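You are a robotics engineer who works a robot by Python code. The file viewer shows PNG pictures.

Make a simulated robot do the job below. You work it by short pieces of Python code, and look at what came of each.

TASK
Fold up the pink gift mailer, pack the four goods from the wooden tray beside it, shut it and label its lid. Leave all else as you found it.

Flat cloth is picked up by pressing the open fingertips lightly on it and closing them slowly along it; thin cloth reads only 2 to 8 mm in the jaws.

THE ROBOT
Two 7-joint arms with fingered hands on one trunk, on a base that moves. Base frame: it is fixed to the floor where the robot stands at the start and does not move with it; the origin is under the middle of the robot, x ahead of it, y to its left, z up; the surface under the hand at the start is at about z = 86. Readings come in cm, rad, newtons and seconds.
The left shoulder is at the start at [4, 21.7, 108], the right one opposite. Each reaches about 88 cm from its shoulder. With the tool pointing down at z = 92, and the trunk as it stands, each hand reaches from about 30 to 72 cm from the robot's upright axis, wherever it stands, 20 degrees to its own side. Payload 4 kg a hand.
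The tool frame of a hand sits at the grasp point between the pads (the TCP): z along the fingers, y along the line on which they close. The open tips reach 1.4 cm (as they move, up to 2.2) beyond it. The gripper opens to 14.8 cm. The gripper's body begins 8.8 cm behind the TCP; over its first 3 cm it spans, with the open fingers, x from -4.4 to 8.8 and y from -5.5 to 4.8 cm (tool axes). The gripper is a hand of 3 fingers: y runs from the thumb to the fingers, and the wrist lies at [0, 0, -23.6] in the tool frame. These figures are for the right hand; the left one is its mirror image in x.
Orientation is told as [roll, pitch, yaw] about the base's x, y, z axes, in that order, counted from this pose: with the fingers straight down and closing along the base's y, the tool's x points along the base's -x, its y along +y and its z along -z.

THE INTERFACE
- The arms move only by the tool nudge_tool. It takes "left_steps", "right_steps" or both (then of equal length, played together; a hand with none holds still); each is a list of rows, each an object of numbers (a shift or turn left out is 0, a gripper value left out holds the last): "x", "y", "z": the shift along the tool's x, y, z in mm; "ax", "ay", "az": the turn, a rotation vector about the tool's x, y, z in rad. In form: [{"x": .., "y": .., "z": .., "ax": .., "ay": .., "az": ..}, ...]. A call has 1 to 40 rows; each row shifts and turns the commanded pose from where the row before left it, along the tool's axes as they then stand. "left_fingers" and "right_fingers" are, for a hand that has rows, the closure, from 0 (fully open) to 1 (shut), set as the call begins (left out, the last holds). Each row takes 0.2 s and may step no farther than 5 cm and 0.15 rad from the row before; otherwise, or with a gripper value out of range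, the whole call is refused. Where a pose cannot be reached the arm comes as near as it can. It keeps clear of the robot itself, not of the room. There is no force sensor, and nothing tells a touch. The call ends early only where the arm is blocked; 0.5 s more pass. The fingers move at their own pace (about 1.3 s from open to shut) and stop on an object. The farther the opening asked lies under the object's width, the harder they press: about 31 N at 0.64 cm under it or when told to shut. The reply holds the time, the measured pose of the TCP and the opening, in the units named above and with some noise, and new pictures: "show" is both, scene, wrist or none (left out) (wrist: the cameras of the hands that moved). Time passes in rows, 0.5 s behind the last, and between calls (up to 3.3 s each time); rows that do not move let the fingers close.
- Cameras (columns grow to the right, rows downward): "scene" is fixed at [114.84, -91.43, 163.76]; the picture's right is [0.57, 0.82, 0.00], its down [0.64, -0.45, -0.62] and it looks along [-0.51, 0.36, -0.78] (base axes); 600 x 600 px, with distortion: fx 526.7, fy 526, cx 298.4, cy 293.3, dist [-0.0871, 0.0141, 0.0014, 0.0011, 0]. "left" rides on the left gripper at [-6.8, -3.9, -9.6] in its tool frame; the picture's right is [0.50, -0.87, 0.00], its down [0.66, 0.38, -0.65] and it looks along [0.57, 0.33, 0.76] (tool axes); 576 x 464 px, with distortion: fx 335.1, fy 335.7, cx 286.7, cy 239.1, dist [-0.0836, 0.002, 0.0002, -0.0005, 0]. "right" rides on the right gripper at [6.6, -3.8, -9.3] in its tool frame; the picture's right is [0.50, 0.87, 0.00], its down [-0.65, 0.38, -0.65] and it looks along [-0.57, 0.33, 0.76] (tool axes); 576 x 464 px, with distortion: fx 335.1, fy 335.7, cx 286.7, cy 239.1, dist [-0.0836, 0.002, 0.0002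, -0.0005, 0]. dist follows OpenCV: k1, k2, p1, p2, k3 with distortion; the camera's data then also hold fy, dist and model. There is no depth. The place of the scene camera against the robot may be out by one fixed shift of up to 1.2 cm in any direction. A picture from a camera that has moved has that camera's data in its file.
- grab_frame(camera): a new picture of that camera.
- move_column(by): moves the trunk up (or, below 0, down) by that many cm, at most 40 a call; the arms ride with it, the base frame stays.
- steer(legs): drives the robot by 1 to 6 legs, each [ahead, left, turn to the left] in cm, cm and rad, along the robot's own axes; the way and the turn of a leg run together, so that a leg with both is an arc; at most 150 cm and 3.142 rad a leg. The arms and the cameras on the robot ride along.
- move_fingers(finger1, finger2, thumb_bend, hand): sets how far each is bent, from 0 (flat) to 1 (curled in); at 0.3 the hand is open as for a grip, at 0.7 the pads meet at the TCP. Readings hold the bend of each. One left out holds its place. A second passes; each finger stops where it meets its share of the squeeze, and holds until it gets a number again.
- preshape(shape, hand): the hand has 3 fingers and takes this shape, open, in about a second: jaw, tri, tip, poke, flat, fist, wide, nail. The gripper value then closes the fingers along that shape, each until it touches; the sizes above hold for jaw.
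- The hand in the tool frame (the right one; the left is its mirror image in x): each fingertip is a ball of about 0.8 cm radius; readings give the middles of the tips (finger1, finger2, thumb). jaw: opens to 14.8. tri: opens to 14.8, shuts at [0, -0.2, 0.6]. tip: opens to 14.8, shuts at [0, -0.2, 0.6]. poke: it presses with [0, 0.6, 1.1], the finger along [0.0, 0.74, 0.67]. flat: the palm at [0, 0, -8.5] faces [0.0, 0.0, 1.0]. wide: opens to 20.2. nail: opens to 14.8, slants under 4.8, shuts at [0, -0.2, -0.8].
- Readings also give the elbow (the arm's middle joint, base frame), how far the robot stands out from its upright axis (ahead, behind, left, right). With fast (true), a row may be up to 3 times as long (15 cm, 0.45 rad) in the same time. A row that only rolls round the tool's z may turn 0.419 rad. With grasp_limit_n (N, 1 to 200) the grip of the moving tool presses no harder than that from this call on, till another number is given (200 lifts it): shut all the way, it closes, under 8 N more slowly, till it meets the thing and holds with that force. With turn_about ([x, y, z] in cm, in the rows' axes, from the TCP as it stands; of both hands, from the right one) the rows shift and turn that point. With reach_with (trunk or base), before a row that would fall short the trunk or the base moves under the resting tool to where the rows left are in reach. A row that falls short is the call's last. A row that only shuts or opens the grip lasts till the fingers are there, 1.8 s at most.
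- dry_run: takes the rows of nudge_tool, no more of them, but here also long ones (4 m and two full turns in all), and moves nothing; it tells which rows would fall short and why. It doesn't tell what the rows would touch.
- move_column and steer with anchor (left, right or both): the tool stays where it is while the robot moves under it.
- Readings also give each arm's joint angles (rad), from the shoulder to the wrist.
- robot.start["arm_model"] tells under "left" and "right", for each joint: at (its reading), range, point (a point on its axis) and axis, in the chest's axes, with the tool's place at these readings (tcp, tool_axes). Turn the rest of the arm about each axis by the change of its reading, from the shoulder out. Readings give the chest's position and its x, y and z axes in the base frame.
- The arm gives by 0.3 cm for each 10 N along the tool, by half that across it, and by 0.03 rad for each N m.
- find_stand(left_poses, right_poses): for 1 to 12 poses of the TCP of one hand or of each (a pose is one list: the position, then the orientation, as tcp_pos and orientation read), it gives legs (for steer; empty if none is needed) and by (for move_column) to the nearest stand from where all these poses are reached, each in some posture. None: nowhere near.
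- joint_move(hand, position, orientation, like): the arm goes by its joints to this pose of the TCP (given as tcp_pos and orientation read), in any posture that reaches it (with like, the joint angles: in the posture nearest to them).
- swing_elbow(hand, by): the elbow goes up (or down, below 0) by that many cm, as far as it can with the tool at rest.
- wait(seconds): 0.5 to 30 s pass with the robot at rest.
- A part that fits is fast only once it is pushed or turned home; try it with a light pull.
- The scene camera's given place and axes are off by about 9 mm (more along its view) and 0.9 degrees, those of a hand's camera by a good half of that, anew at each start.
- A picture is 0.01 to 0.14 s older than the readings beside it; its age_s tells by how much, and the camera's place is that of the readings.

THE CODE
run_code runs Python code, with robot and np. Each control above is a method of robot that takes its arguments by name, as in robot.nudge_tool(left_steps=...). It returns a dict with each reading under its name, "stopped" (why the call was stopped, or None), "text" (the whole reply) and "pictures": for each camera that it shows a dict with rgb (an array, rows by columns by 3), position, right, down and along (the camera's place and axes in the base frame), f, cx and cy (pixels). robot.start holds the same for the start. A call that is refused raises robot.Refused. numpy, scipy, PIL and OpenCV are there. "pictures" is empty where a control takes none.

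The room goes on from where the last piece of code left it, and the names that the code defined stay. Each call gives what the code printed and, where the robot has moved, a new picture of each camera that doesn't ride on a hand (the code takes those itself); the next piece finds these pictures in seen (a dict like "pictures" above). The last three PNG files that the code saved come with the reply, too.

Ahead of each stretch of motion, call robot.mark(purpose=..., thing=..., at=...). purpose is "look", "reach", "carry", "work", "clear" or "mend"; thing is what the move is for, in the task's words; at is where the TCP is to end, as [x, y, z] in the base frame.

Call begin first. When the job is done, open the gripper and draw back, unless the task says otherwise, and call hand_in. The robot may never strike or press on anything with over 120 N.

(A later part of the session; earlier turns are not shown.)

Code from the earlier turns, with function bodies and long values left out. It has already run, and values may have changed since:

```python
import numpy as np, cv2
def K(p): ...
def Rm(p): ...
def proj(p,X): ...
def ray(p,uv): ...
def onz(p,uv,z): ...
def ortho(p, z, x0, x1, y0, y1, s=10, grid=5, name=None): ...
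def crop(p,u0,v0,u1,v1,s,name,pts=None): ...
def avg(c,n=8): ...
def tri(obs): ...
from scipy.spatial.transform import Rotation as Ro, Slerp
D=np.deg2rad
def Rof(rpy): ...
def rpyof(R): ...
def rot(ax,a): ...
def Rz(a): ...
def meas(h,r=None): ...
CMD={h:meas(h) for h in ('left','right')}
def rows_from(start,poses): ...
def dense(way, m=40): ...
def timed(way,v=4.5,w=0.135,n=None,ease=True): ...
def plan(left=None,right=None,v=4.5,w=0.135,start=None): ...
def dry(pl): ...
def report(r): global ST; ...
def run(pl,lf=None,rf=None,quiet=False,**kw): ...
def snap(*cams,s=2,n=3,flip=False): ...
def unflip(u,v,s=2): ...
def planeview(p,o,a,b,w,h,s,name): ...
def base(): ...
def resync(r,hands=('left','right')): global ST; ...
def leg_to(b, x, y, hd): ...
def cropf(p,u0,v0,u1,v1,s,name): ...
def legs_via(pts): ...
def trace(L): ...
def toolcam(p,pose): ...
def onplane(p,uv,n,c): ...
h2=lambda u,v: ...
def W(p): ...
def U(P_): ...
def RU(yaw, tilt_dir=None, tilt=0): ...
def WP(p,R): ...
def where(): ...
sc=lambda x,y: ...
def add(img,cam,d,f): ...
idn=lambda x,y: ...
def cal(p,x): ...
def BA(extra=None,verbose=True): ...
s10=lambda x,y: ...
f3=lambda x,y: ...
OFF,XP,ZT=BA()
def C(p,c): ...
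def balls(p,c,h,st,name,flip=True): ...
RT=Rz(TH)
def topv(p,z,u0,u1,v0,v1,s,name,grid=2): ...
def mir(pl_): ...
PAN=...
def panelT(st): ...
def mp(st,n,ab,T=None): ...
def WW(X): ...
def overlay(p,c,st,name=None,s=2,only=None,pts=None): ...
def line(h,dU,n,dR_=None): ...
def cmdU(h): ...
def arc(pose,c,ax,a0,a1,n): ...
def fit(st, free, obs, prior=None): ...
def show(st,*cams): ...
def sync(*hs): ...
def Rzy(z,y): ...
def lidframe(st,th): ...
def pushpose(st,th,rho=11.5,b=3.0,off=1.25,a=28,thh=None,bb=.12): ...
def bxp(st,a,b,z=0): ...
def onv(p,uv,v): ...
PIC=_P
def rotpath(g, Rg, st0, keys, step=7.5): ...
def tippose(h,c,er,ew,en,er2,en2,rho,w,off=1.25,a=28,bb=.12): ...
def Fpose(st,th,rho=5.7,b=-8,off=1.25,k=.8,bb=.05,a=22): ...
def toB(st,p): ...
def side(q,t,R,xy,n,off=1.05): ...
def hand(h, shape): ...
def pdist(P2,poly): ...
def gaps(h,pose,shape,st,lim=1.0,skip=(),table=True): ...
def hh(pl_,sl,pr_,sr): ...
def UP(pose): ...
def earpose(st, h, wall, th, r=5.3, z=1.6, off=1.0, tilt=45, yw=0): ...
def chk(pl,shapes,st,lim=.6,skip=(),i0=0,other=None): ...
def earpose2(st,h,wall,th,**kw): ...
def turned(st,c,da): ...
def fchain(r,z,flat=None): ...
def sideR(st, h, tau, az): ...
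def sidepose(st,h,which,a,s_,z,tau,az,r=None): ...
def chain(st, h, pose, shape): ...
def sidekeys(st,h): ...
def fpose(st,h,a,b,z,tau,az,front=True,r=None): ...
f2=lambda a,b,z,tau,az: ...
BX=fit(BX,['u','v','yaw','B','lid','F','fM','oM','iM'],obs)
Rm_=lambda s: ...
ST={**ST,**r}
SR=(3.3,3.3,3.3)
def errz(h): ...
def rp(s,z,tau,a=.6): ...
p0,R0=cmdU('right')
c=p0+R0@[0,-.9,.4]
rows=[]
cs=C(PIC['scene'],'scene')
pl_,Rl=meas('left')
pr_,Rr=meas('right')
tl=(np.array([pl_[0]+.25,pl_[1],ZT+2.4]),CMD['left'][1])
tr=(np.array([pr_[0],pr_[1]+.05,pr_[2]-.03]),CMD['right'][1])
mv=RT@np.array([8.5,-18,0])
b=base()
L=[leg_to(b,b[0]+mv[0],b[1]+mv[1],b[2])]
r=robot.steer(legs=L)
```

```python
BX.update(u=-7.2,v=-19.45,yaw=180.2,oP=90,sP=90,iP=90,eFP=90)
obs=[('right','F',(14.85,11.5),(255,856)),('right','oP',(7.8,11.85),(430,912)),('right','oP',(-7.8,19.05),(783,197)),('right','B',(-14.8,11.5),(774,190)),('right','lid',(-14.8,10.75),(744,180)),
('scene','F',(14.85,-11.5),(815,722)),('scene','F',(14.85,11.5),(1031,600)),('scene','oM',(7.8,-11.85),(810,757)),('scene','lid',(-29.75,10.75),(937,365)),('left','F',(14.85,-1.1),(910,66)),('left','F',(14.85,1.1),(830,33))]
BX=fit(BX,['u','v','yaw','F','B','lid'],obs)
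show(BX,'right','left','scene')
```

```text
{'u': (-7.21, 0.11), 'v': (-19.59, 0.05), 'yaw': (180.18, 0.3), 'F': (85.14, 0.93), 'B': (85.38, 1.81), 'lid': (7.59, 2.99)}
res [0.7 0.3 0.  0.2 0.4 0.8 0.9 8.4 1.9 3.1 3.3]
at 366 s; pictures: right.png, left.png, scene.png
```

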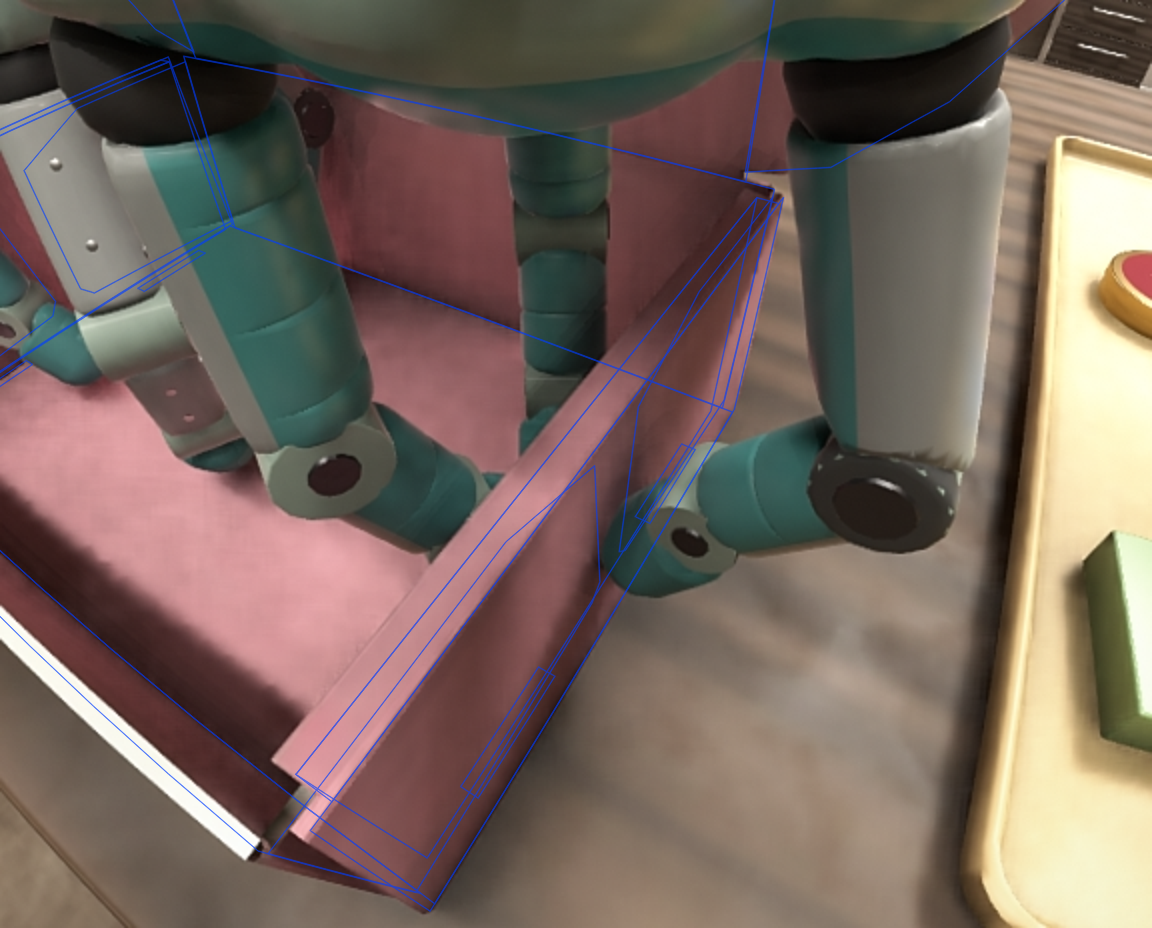

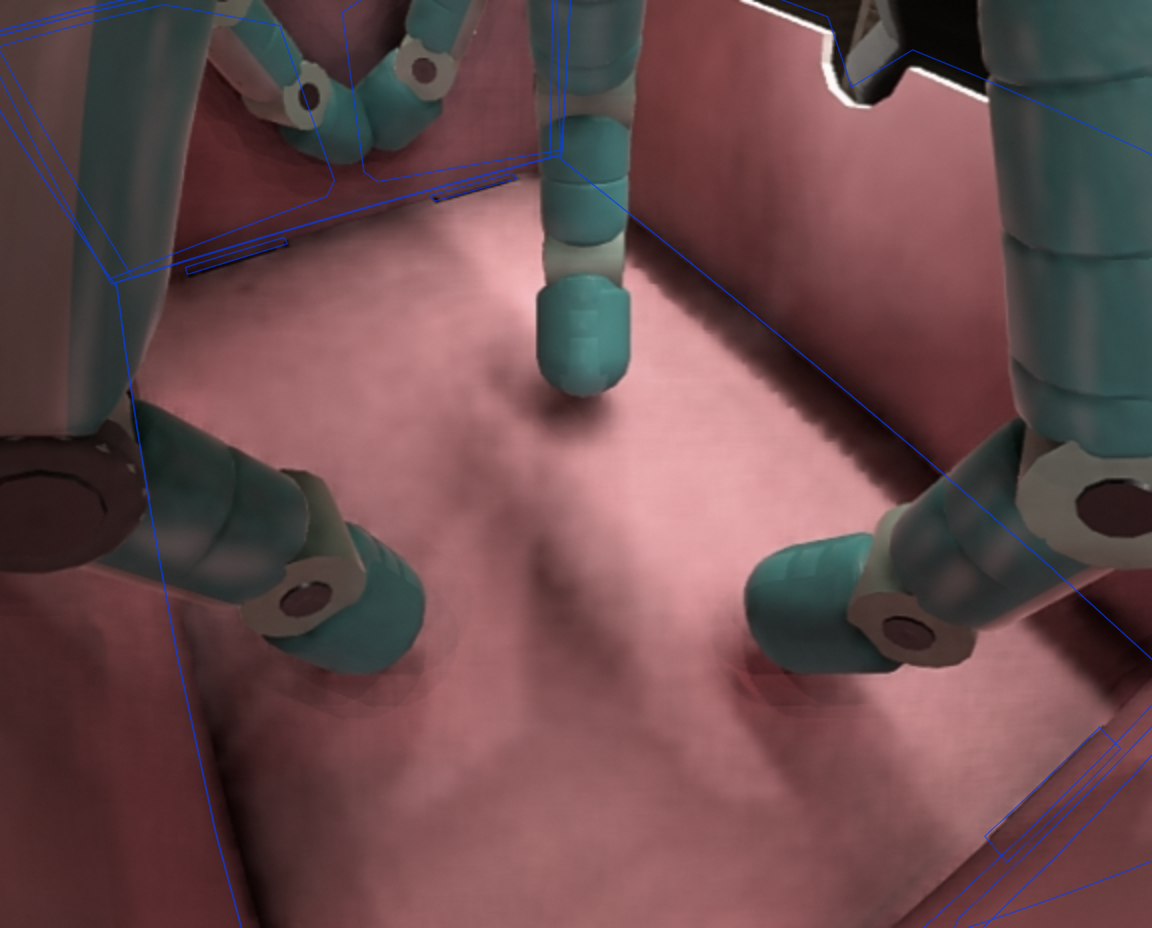

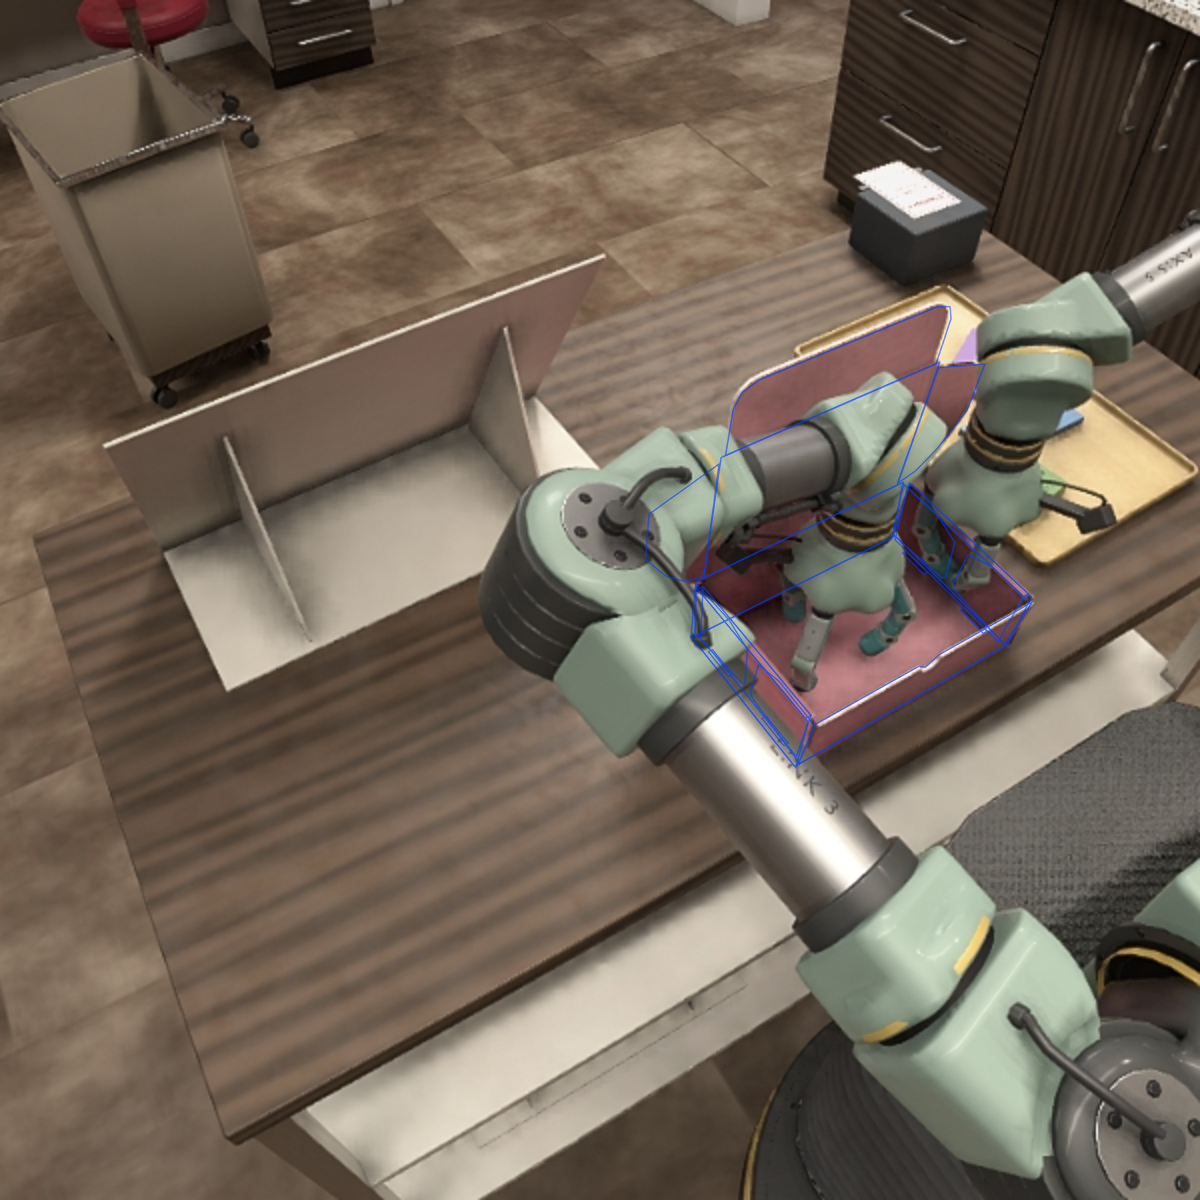

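```python
from scipy.spatial.transform import Slerp
BX.update(B=86,lid=6)
def slerp(Ra,Rb,f): return Slerp([0,1],Ro.from_matrix([Ra,Rb]))(f).as_matrix()
def flapkey(st,h,da,db,psi,tot,r=3.3,x=-23.7,ref='f'):
    s=-1 if h=='left' else 1; Rp,tp=panelT({**st,'lid':tot-st['B']})['lid']
    R=Rp@Rzy([0,-s*np.cos(D(psi)),np.sin(D(psi))],[0,s*np.sin(D(psi)),np.cos(D(psi))])
    off=[0,r/2,.6] if ref=='f' else [0,-r,.6]
    return tp+Rp@[x,s*(10.7+db),da]-R@off,R
FK=[(-1.5,4.7,14,92,0),(1.2,4.3,13,100,30),(2.9,3.0,12,100,60),(3.6,1.1,12,100,90),(3.7,-.6,12,97,116),(3.7,-2.1,12,94,134),(3.7,-3.3,12,92,145)]
h='right'
fk=[flapkey(BX,h,*k[:4]) for k in FK]
p0,R0=cmdU(h); Rf=fk[0][1]
way=[(bxp(BX,.55,10.7,9.2),R0),(bxp(BX,1.0,14.5,13),slerp(R0,Rf,.3)),(bxp(BX,-2.5,20.5,15.8),slerp(R0,Rf,.7)),(bxp(BX,-9.5,20.8,16.2),slerp(R0,Rf,.95)),flapkey(BX,h,-1.9,7.2,14,92),fk[0]]
HL=(bxp(BX,0.1,-2.2,.68),RU(90))
plR=plan(right=[WP(*k) for k in way],v=3,w=.13)
print(len(plR['right']))
chk(plR,{'right':SR,'left':(4,4,4)},BX,lim=.7,other=True)
dry(plan(right=[WP(*k) for k in way+fk[1:]]))
for k,ps in zip(FK,fk):
    st={**BX,'lid':k[3]-BX['B'],'fP':k[4]}
    print(k,toB(BX,ps[0])[0].round(1),gaps(h,ps,SR,st,.5),hh((bxp(BX,.1,-2.2,1.5),RU(90)),(4,4,4),ps,SR),gaps('left',(bxp(BX,.1,-2.2,1.5),RU(90)),(4,4,4),st,.6,skip=('base',),table=False))
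```

```text
22
right 20 [-11.4  17.   16.3] {('fP', 'f1tip'): 0.69, ('fP', 'f2tip'): 0.68} 
right 21 [-11.1  15.6  16.2] {('fP', 'f1dist'): 0.47, ('fP', 'f1tip'): 0.4, ('fP', 'f2dist'): 0.47, ('fP', 'f2tip'): 0.4} 
every row is in reach
right fingertips at the last pose, as now bent (base frame): [[75.8, -33.7, 101.7], [75.9, -33.8, 102.6], [74.0, -33.8, 102.3]]
(-1.5, 4.7, 14, 92, 0) [-11.1  15.6  16.2] {('fP', 'f1dist'): 0.47, ('fP', 'f1tip'): 0.39, ('fP', 'f2dist'): 0.47, ('fP', 'f2tip'): 0.39} (14.22, 'body', 'f1tip') {('B', 'thmid'): 0.43}
(1.2, 4.3, 13, 100, 30) [-7.1 15.2 16.1] {('fP', 'f1dist'): 0.31, ('fP', 'f1tip'): 0.01, ('fP', 'f2dist'): 0.31, ('fP', 'f2tip'): 0.01} (12.46, 'body', 'f1tip') {('B', 'thmid'): 0.43, ('tuck', 'body'): 0.12}
(2.9, 3.0, 12, 100, 60) [-5.5 13.9 15.8] {('fP', 'f1tip'): 0.04, ('fP', 'f2tip'): 0.04} (10.77, 'body', 'f1tip') {('B', 'thmid'): 0.43, ('tuck', 'body'): 0.12}
(3.6, 1.1, 12, 100, 90) [-4.8 12.  15.7] {('lid', 'thtip'): 0.14, ('fP', 'f1tip'): -0.01, ('fP', 'f2tip'): -0.01, ('fP', 'thtip'): 0.23} (8.76, 'body', 'f1tip') {('B', 'thmid'): 0.43, ('tuck', 'body'): 0.12}
(3.7, -0.6, 12, 97, 116) [-5.1 10.3 15.8] {('lid', 'thdist'): 0.43, ('lid', 'thtip'): 0.04, ('fP', 'f1dist'): 0.48, ('fP', 'f1tip'): -0.02, ('fP', 'f2dist'): 0.48, ('fP', 'f2tip'): -0.02} (7.15, 'body', 'f1tip') {('B', 'thmid'): 0.43}
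(3.7, -2.1, 12, 94, 134) [-5.6  8.8 16. ] {('lid', 'thdist'): 0.43, ('lid', 'thtip'): 0.04, ('fP', 'f1dist'): 0.38, ('fP', 'f1tip'): -0.05, ('fP', 'f2dist'): 0.38, ('fP', 'f2tip'): -0.05} (5.81, 'body', 'f1tip') {('B', 'thmid'): 0.43}
(3.7, -3.3, 12, 92, 145) [-5.9  7.6 16.1] {('lid', 'thdist'): 0.43, ('lid', 'thtip'): 0.04, ('fP', 'f1dist'): 0.39, ('fP', 'f1tip'): 0.03, ('fP', 'f2dist'): 0.39, ('fP', 'f2tip'): 0.03} (4.77, 'body', 'f1tip') {('B', 'thmid'): 0.43}
at 366 s; pictures: scene
```

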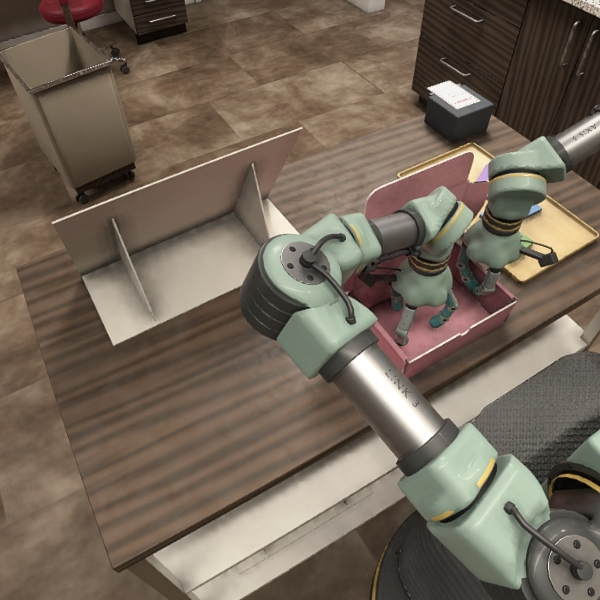

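```python
rowsR=[CMD['right']]*2+plR['right']
l3=plan(left=[WP(bxp(BX,.1,-2.2,2.2),RU(90)),WP(*HL)],v=.7)['left']
rowsL=l3+[l3[-1]]*(len(rowsR)-len(l3))
robot.mark(purpose='reach',thing='right side flap of the lid',at=[float(x) for x in rowsR[-1][0]])
r=run({'left':rowsL,'right':rowsR},rf=.66); where()
snap('right','left','scene',flip=True); show(BX,'right','scene')
```

```text
left pos [ 80.7  -43.69  87.79] err [-0.09 -0.02  0.97] rot err [-0.005, -0.001, -0.0] gap 6.12 bend [0.53, 0.53, 0.54] q [1.888, 0.26, -1.89, 1.843, -1.77, 1.515, 1.047]
right pos [ 71.28 -24.96 102.26] err [ 0.05  0.   -0.12] rot err [-0.005, 0.001, -0.003] gap 4.99 bend [0.56, 0.56, 0.57] q [1.477, 0.745, -1.602, 1.045, -0.583, 1.824, -0.728]
t 371.2 stopped: None ["left joints allow a turn about the tool's z of: [4.014, -2.618]", "right joints allow a turn about the tool's z of: [4.189, -2.443]"]
left tcp [ -7.23 -17.36   1.65] z [-0.    0.01 -1.  ] y [-1.  0.  0.] elbow [-12.76   9.18  32.82] tips [[-9.12, -14.08, 1.06], [-9.14, -20.68, 1.07], [-3.27, -17.37, 1.09]]
right tcp [  3.88 -35.15  16.12] z [-0.24  0.97 -0.  ] y [-0.97 -0.24 -0.04] elbow [-17.95 -63.77  19.85] tips [[2.19, -34.94, 13.18], [1.95, -34.9, 18.9], [7.01, -33.79, 16.24]]
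base [-51.1  -19.7  -86.14] 175.15319797149266 chest z 108.69
at 371 s; pictures: scene, left.png, right.png, scene.png
```

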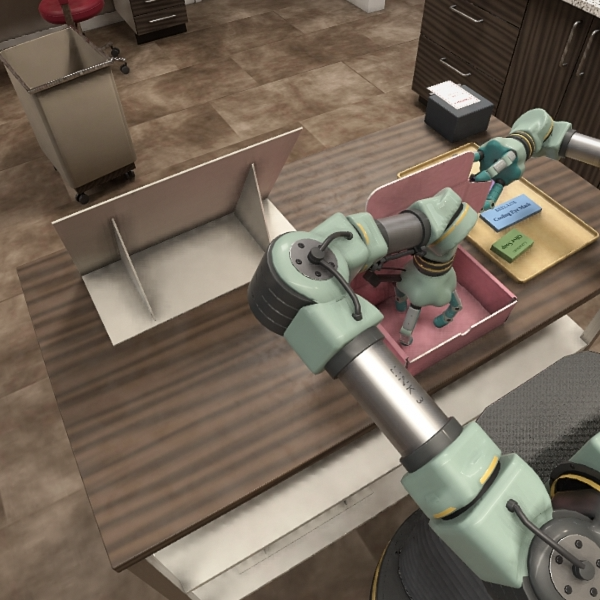

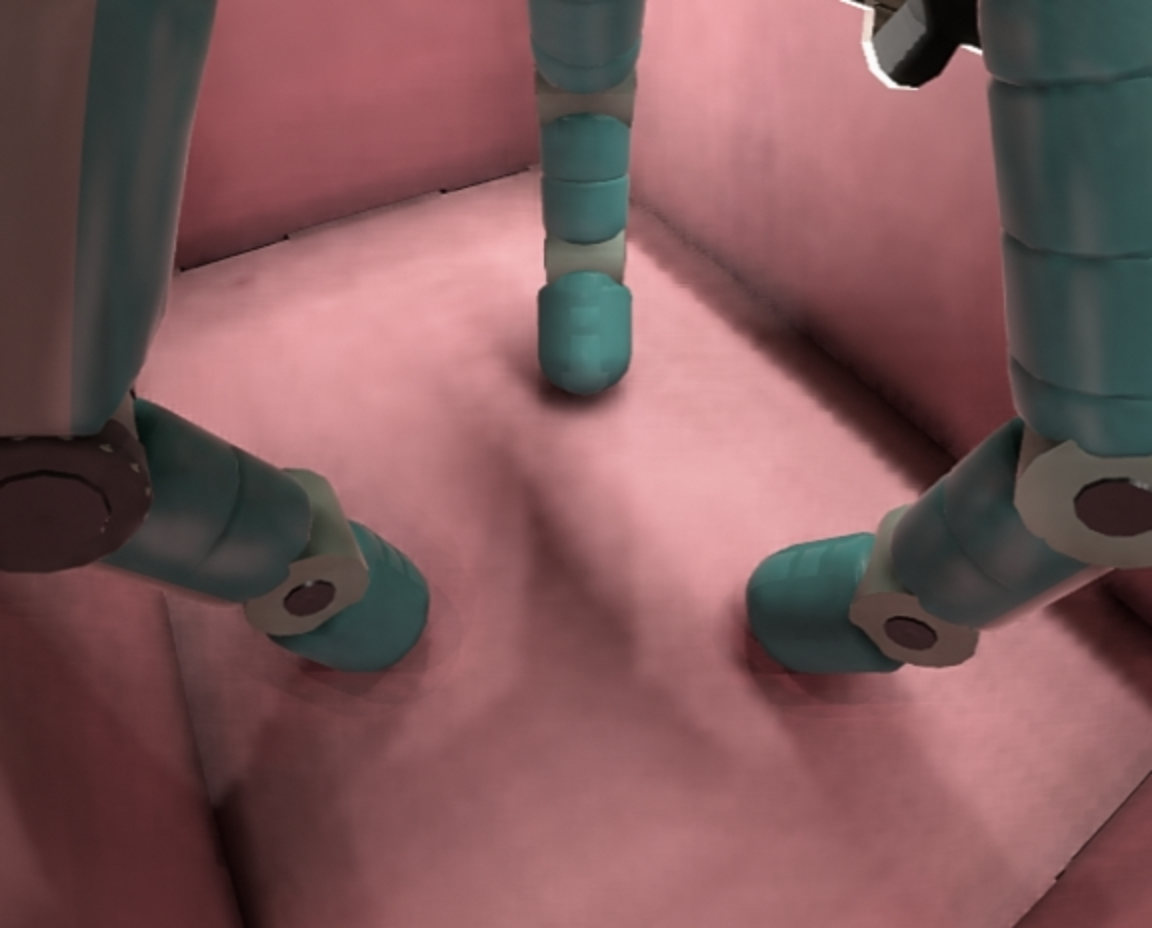

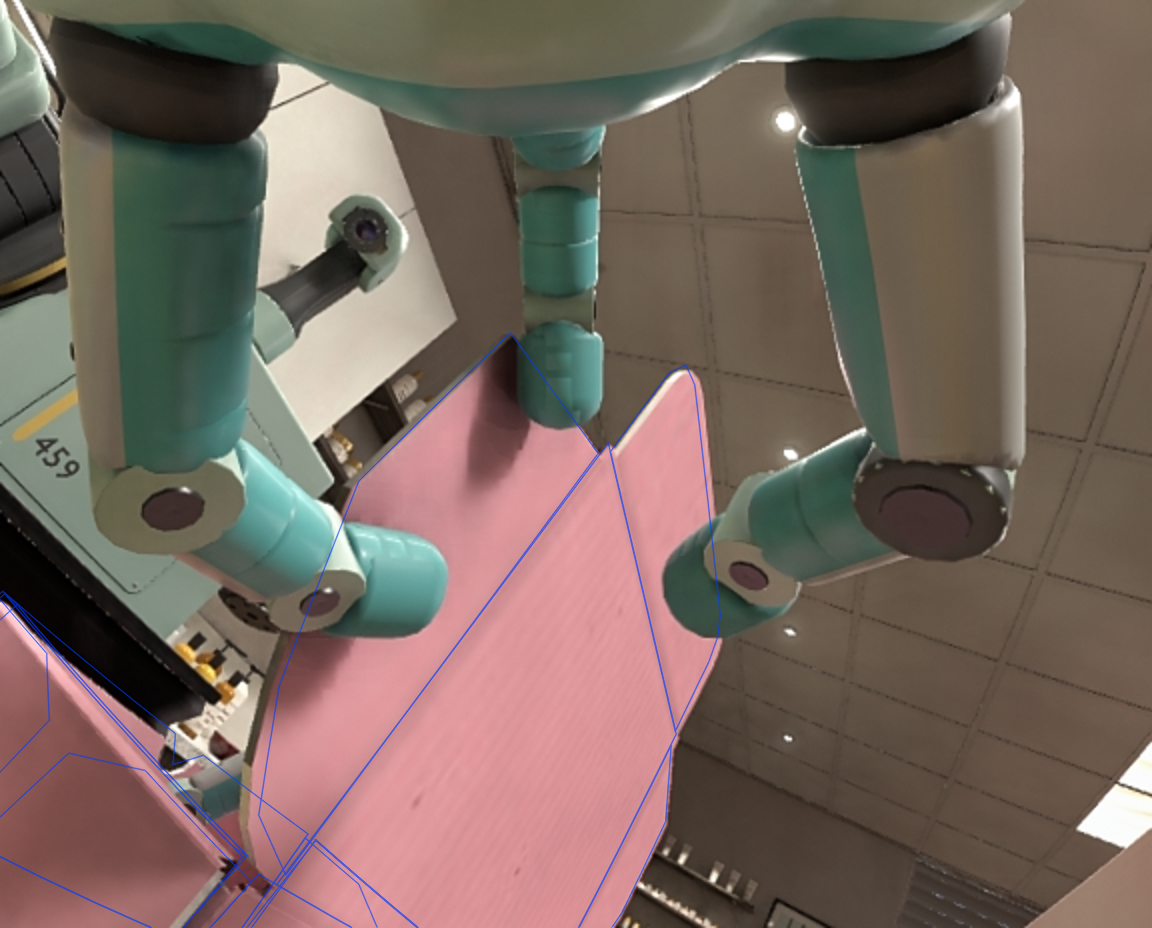

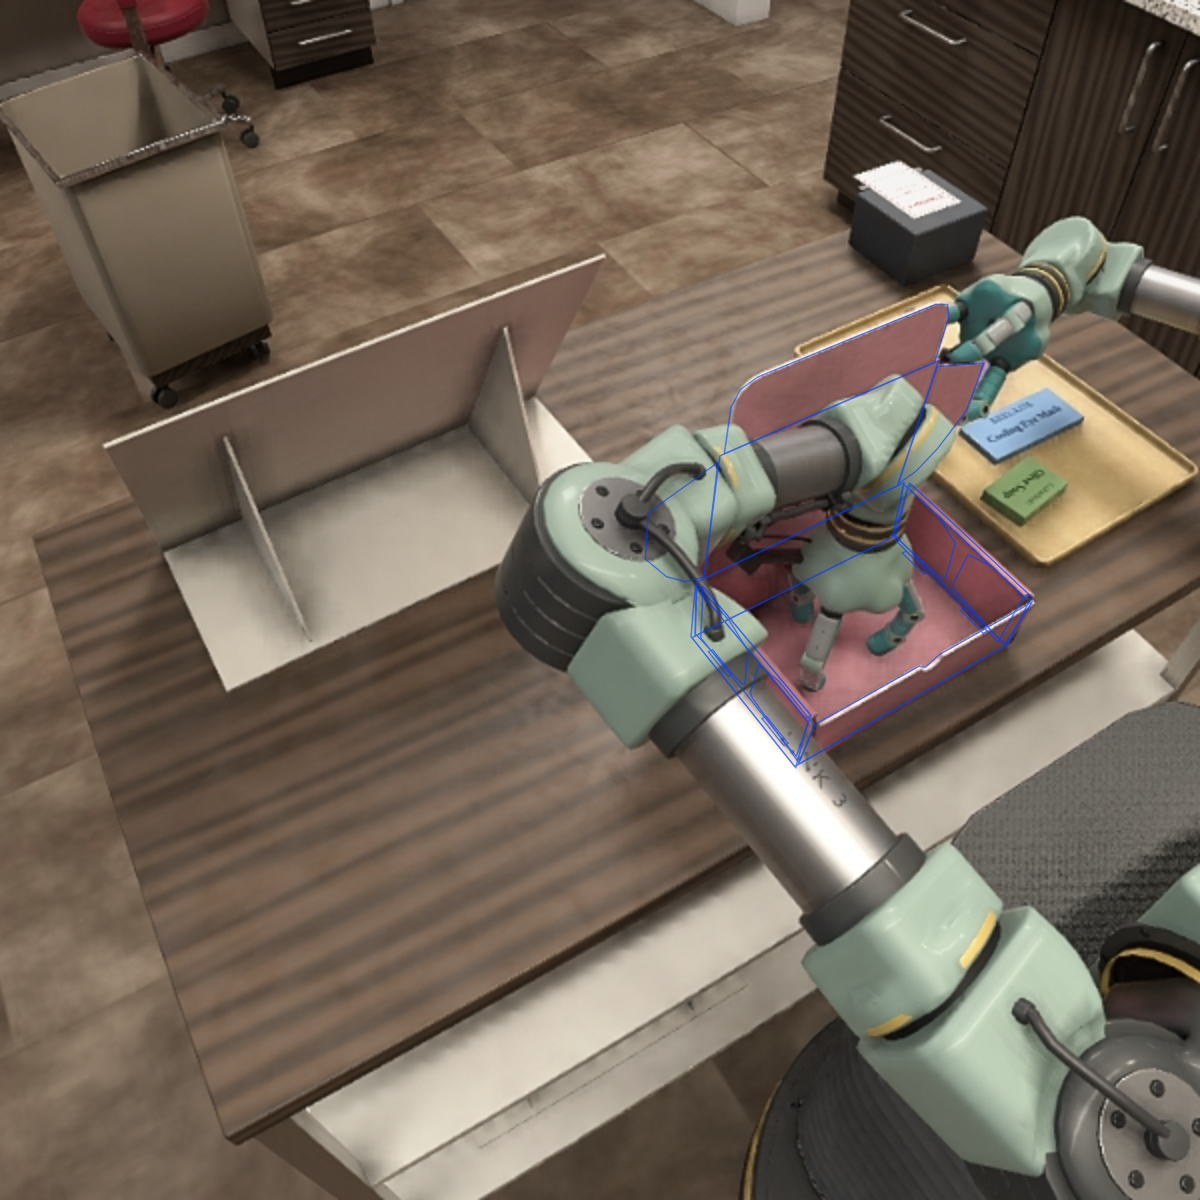

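```python
def onpanel(cam,st,n,xy):
    c=C(PIC[cam],cam); R,t=panelT(st)[n]; nw=RT@R[:,2]
    uv=h2(*xy) if cam=='scene' else unflip(*xy)
    return ((U(onplane(c,uv,nw,nw@W(t))[0])-t)@R).round(2)
for xy in [(275,885),(256,868),(246,835),(243,800),(248,760),(262,700),(280,645),(342,520),(357,482),(511,336),(604,452)]: print(xy,onpanel('right',BX,'lid',xy))
robot.mark(purpose='work',thing='right side flap of the lid',at=[float(x) for x in WP(*fk[-1])[0]])
r=run(plan(right=[WP(*k) for k in fk[1:4]],v=1.1))
snap('right','scene',flip=True); show({**BX,'lid':14,'fP':90},'right','scene')
```

```text
(275, 885) [-14.78  10.77   0.  ]
(256, 868) [-14.87  11.67   0.  ]
(246, 835) [-15.28  12.6    0.  ]
(243, 800) [-15.75  13.35   0.  ]
(248, 760) [-16.36  13.98   0.  ]
(262, 700) [-17.31  14.78   0.  ]
(280, 645) [-18.22  15.41   0.  ]
(342, 520) [-20.66  16.48   0.  ]
(357, 482) [-21.36  16.9    0.  ]
(511, 336) [-26.9   16.79   0.  ]
(604, 452) [-29.44  10.59   0.  ]
left pos [ 80.7  -43.64  87.81] err [-0.09  0.03  0.99] rot err [0.002, -0.007, -0.003] gap 6.21 bend [0.53, 0.54, 0.53] q [1.885, 0.265, -1.888, 1.841, -1.766, 1.511, 1.042]
right pos [ 77.36 -28.82 101.78] err [ 0.15  0.23 -0.03] rot err [-0.004, -0.003, 0.004] gap 5.02 bend [0.56, 0.56, 0.57] q [1.456, 0.915, -1.58, 1.513, -0.452, 1.389, -0.665]
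t 373.6 stopped: None ["right joints allow a turn about the tool's z of: [4.189, -2.618]"]
at 374 s; pictures: scene, right.png, scene.png
```

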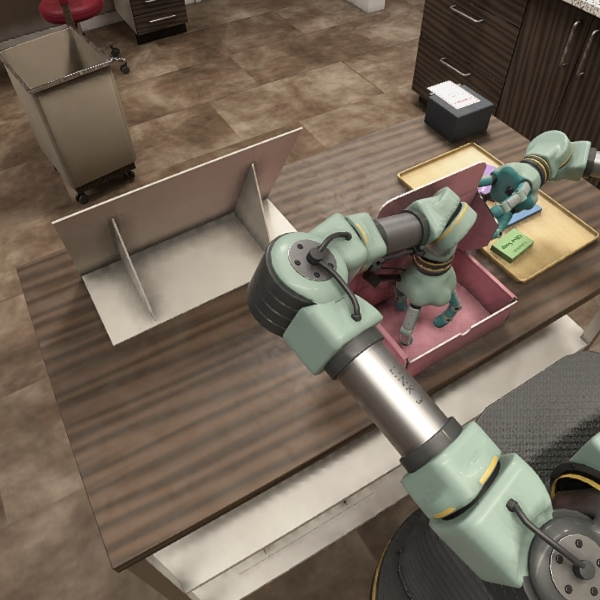

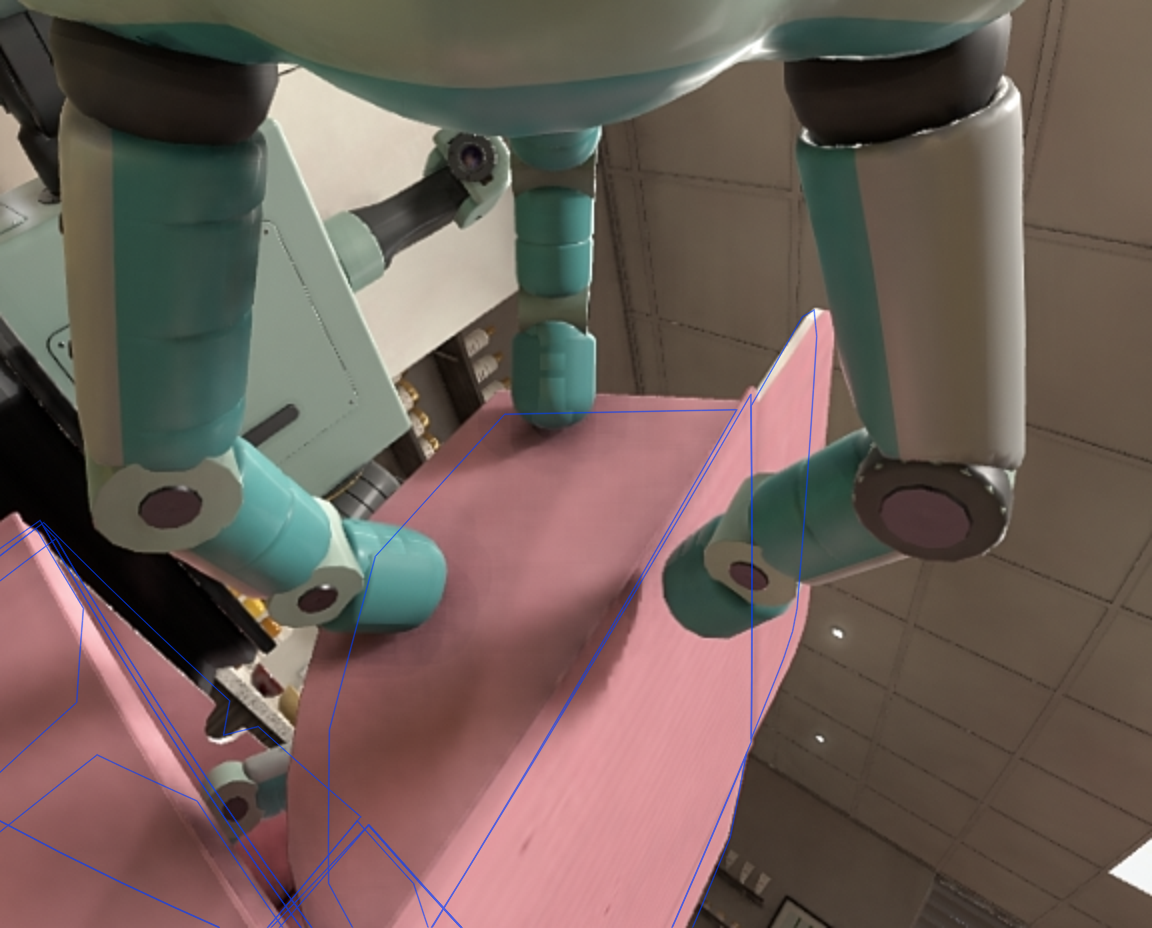

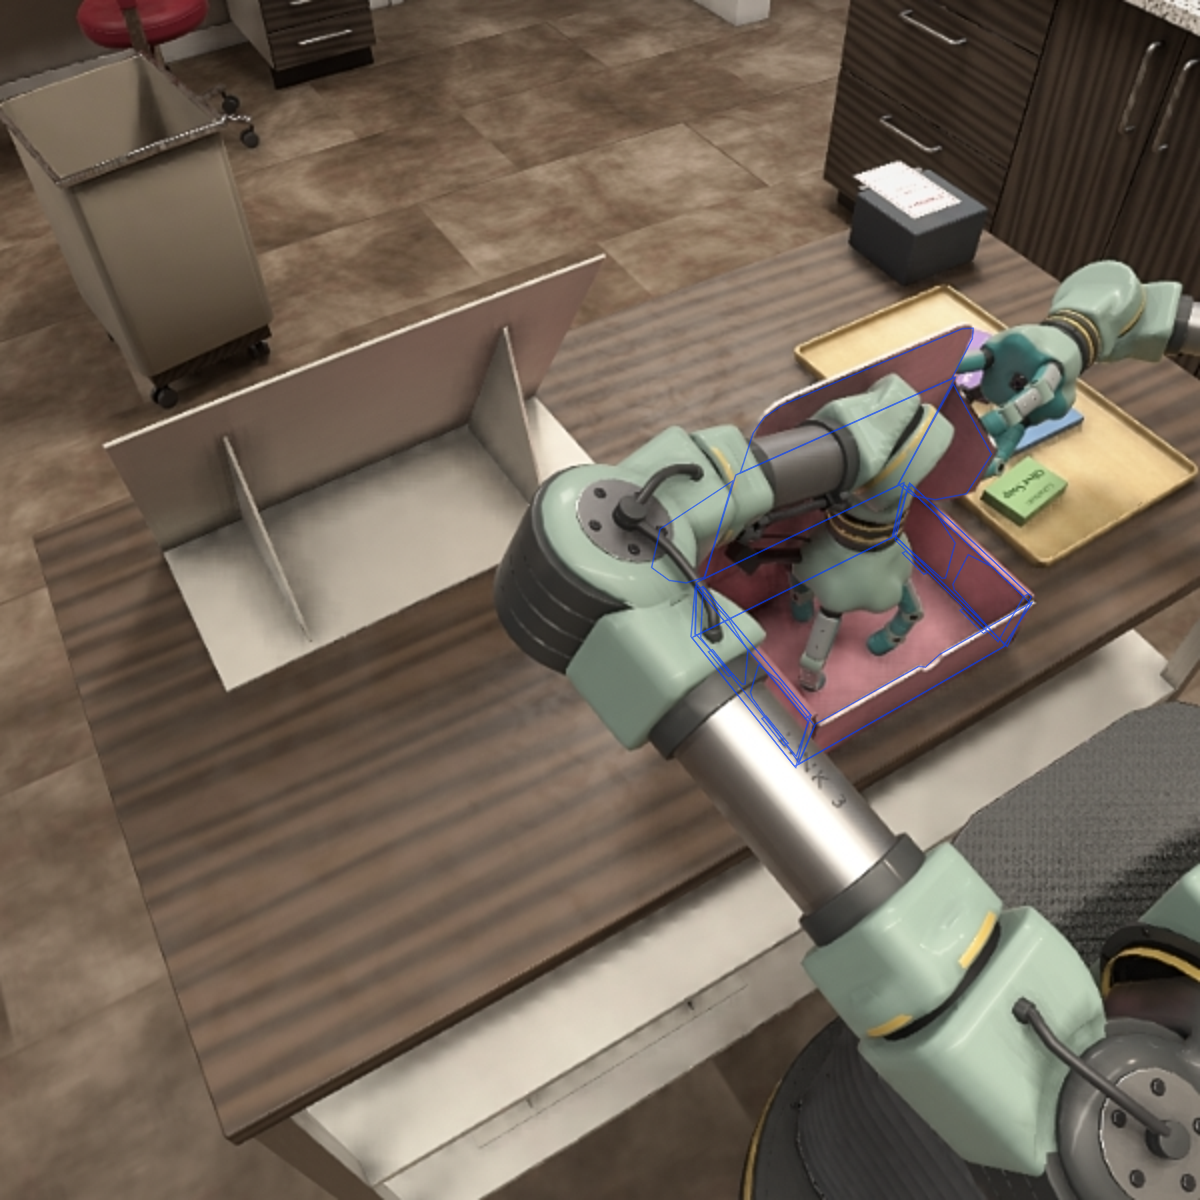

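```python
for n,s in (('fP',1),('fM',-1)):
    PAN[n]=(PAN[n][0],PAN[n][1],PAN[n][2],[(a,s*b) for a,b in [(-14.95,10.7),(-15.0,11.6),(-15.35,12.6),(-16.4,14.0),(-18.2,15.4),(-21.4,16.9),(-26.9,16.85),(-29.3,10.75)]])
r=run(plan(right=[WP(*k) for k in fk[4:]],v=.9))
snap('right','left','scene',flip=True); show({**BX,'lid':6,'fP':145},'right','scene')
```

```text
left pos [ 80.69 -43.66  87.8 ] err [-0.1   0.01  0.98] rot err [0.004, -0.002, -0.001] gap 6.09 bend [0.53, 0.53, 0.54] q [1.885, 0.265, -1.888, 1.843, -1.77, 1.51, 1.049]
right pos [ 75.82 -33.38 102.08] err [ 0.11 -0.05 -0.12] rot err [0.001, 0.002, 0.005] gap 5.05 bend [0.56, 0.56, 0.57] q [1.459, 0.824, -1.587, 1.511, -0.384, 1.283, -0.506]
t 375.6 stopped: None ["right joints allow a turn about the tool's z of: [4.189, -2.967]"]
at 376 s; pictures: scene, left.png, right.png, scene.png
```

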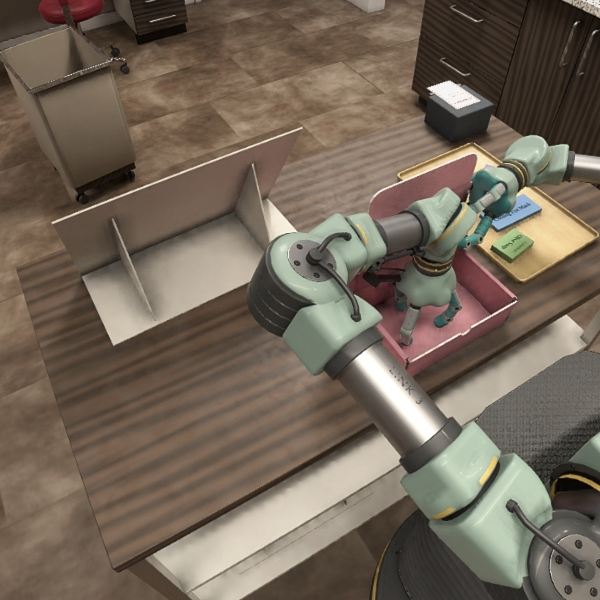

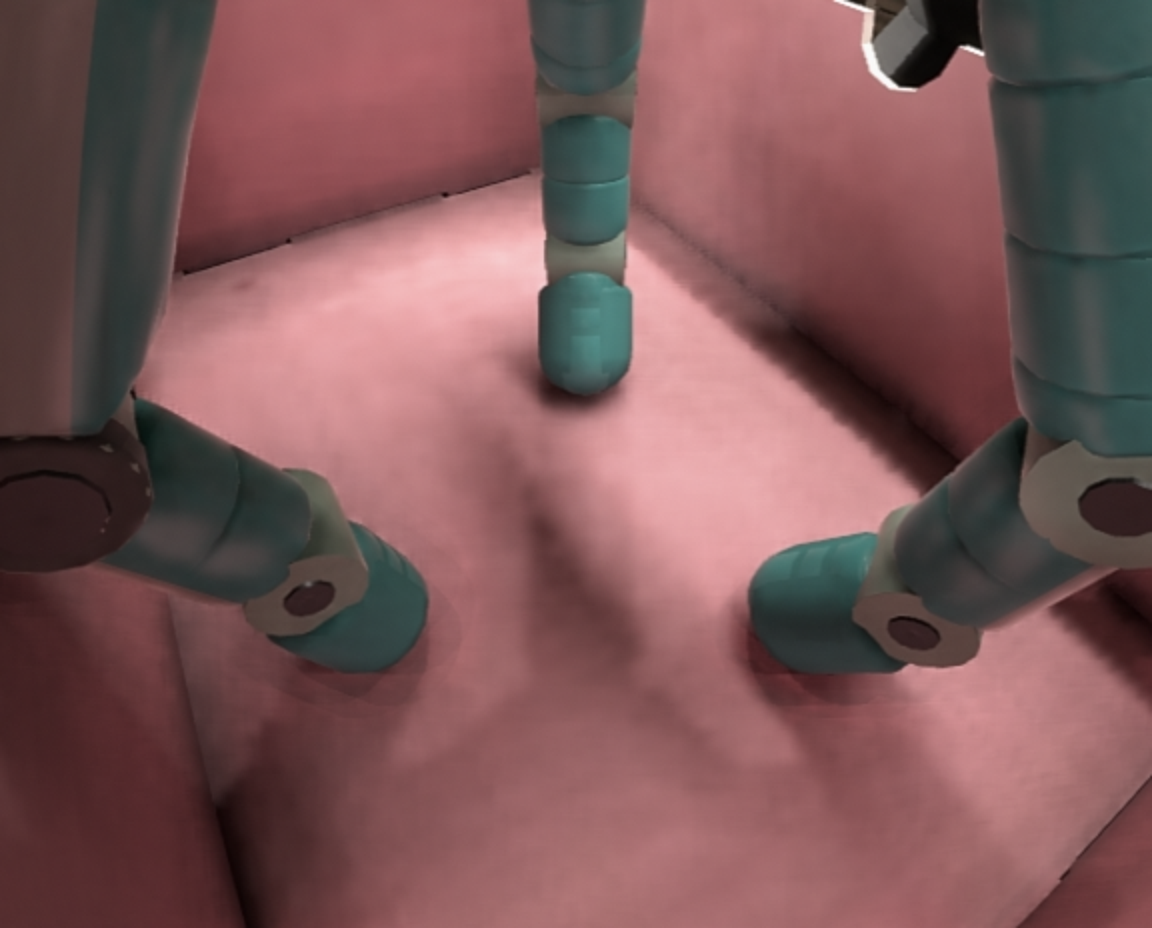

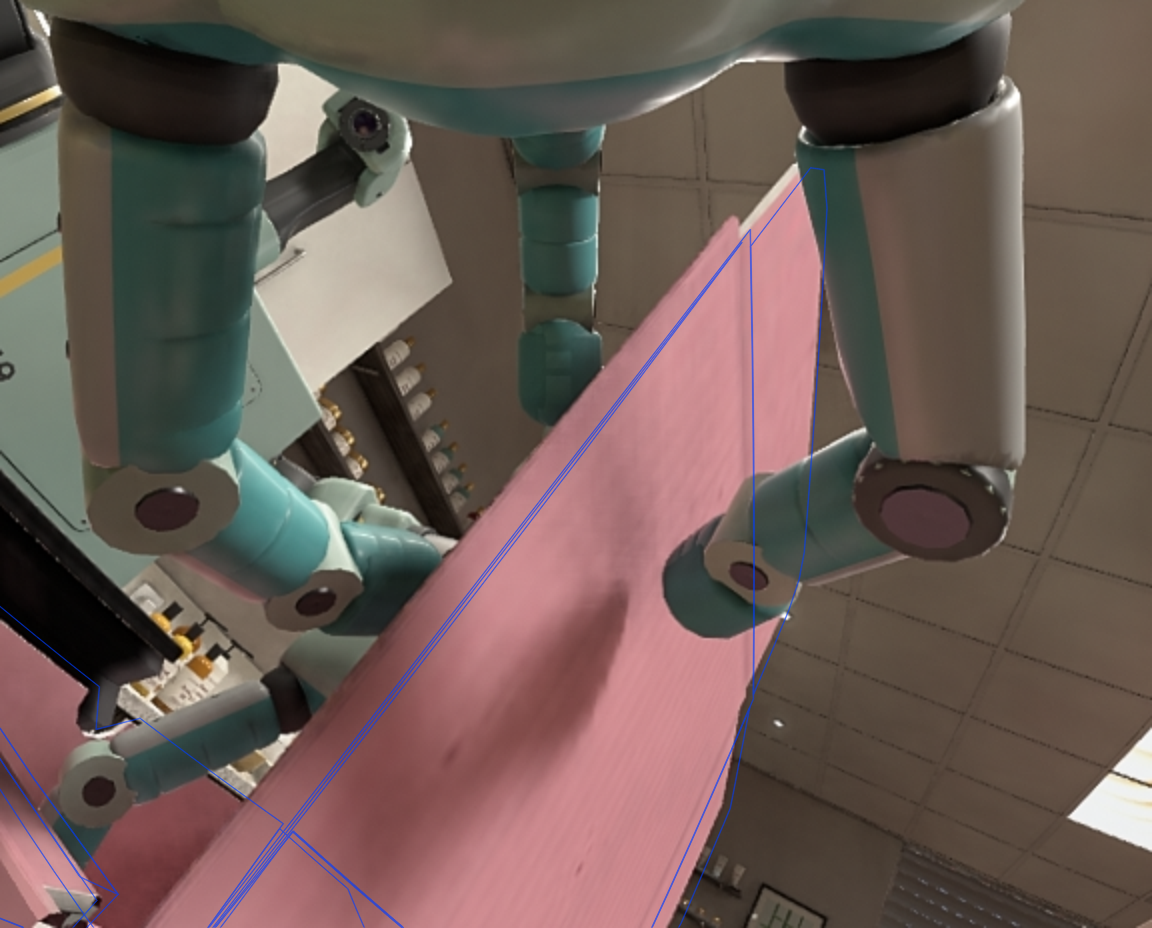

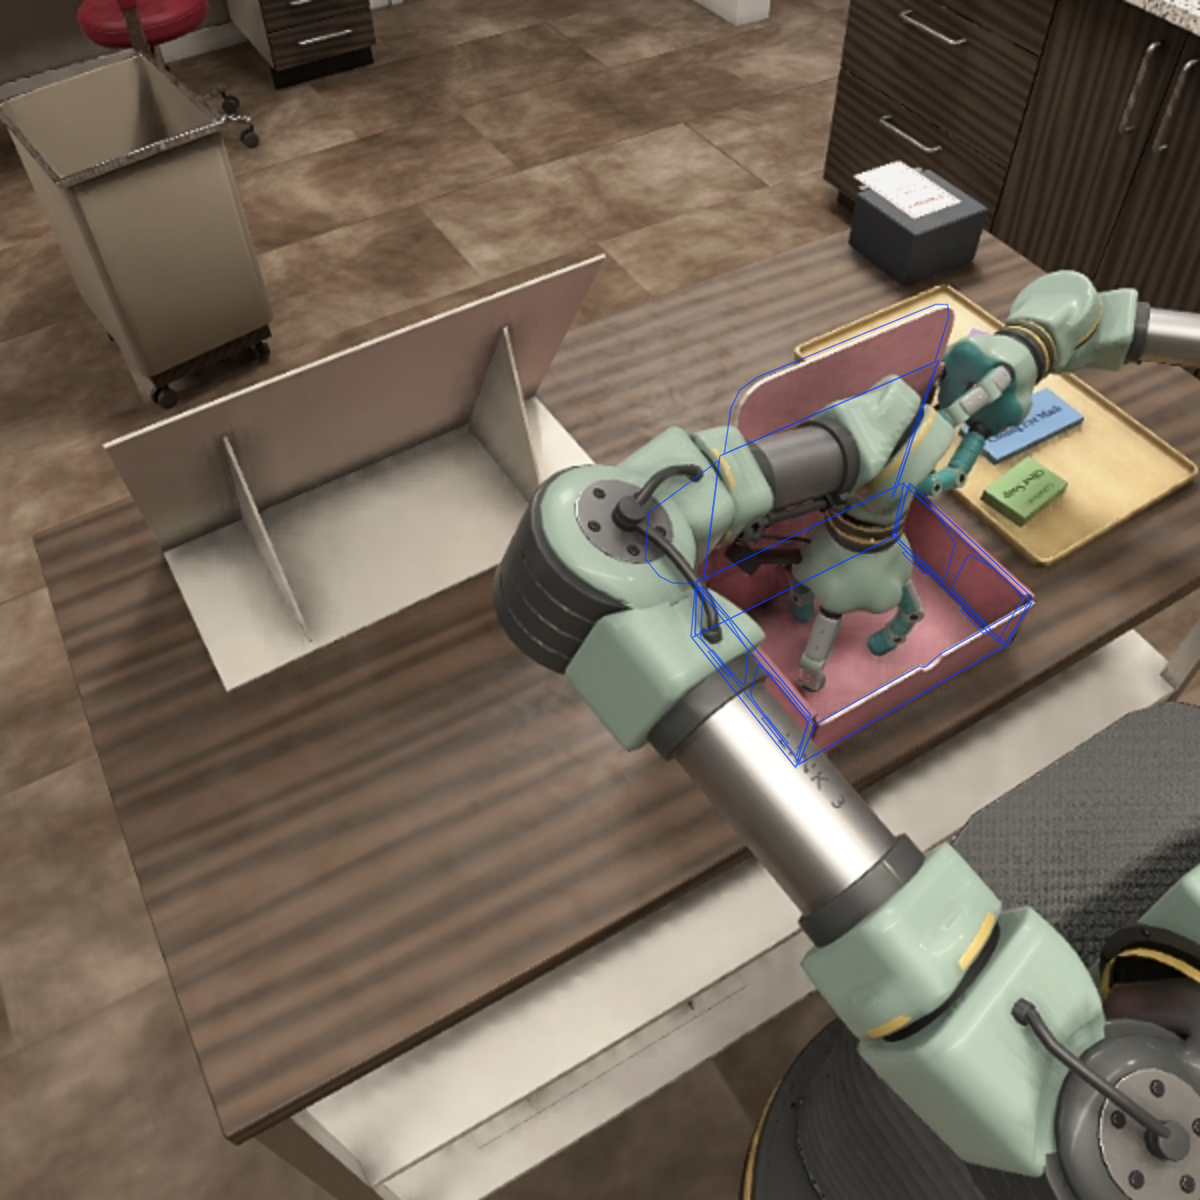

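```python
kp=flapkey(BX,'right',-1.05,-4.3,3,88,r=2.1,ref='t')
pl=plan(right=[WP(*kp)],v=.6,w=.06); print(len(pl['right']))
pl['right']+= [pl['right'][-1]]
r=run(pl,rf=.83); print(ST['right_fingertips'])
def tipsU(h):
    p,R=meas(h); return U(p+np.array(ST[h+'_fingertips'])@R.T)
def flapangle(h,rad=.95):
    t=tipsU(h); Rp,tp=panelT({**BX,'lid':88-BX['B']})['lid']; L=(t-tp)@Rp
    f=L[:2].mean(0); da=f[2]-L[2,2]-rad-.075; db=10.7-abs(f[1]); rr=np.hypot(da,db)
    return 180-np.rad2deg(np.arctan2(da,db)-np.arcsin((rad+.075)/rr)), rr
print(flapangle('right'),flapangle('right',1.03))
snap('right','scene',flip=True); show({**BX,'lid':2,'fP':165},'right','scene')
```

```text
4
left pos [ 80.71 -43.68  87.8 ] err [-0.08 -0.01  0.98] rot err [0.001, -0.005, -0.001] gap 6.1 bend [0.53, 0.53, 0.54] q [1.887, 0.264, -1.888, 1.841, -1.766, 1.513, 1.044]
right pos [ 74.25 -33.59 102.37] err [0.15 0.14 0.07] rot err [-0.003, 0.004, 0.007] gap 2.23 bend [0.71, 0.71, 0.64] q [1.466, 0.867, -1.609, 1.607, -0.25, 1.035, -0.398]
t 377.2 stopped: None ["right joints allow a turn about the tool's z of: [4.014, -3.142]"]
[[0.83, 0.61, 0.09], [-0.62, 0.63, 0.03], [0.05, -1.46, 0.43]]
(np.float64(179.93389570328307), np.float64(3.613145955433667)) (np.float64(182.59772801003743), np.float64(3.59118145272513))
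at 377 s; pictures: scene, right.png, scene.png
```

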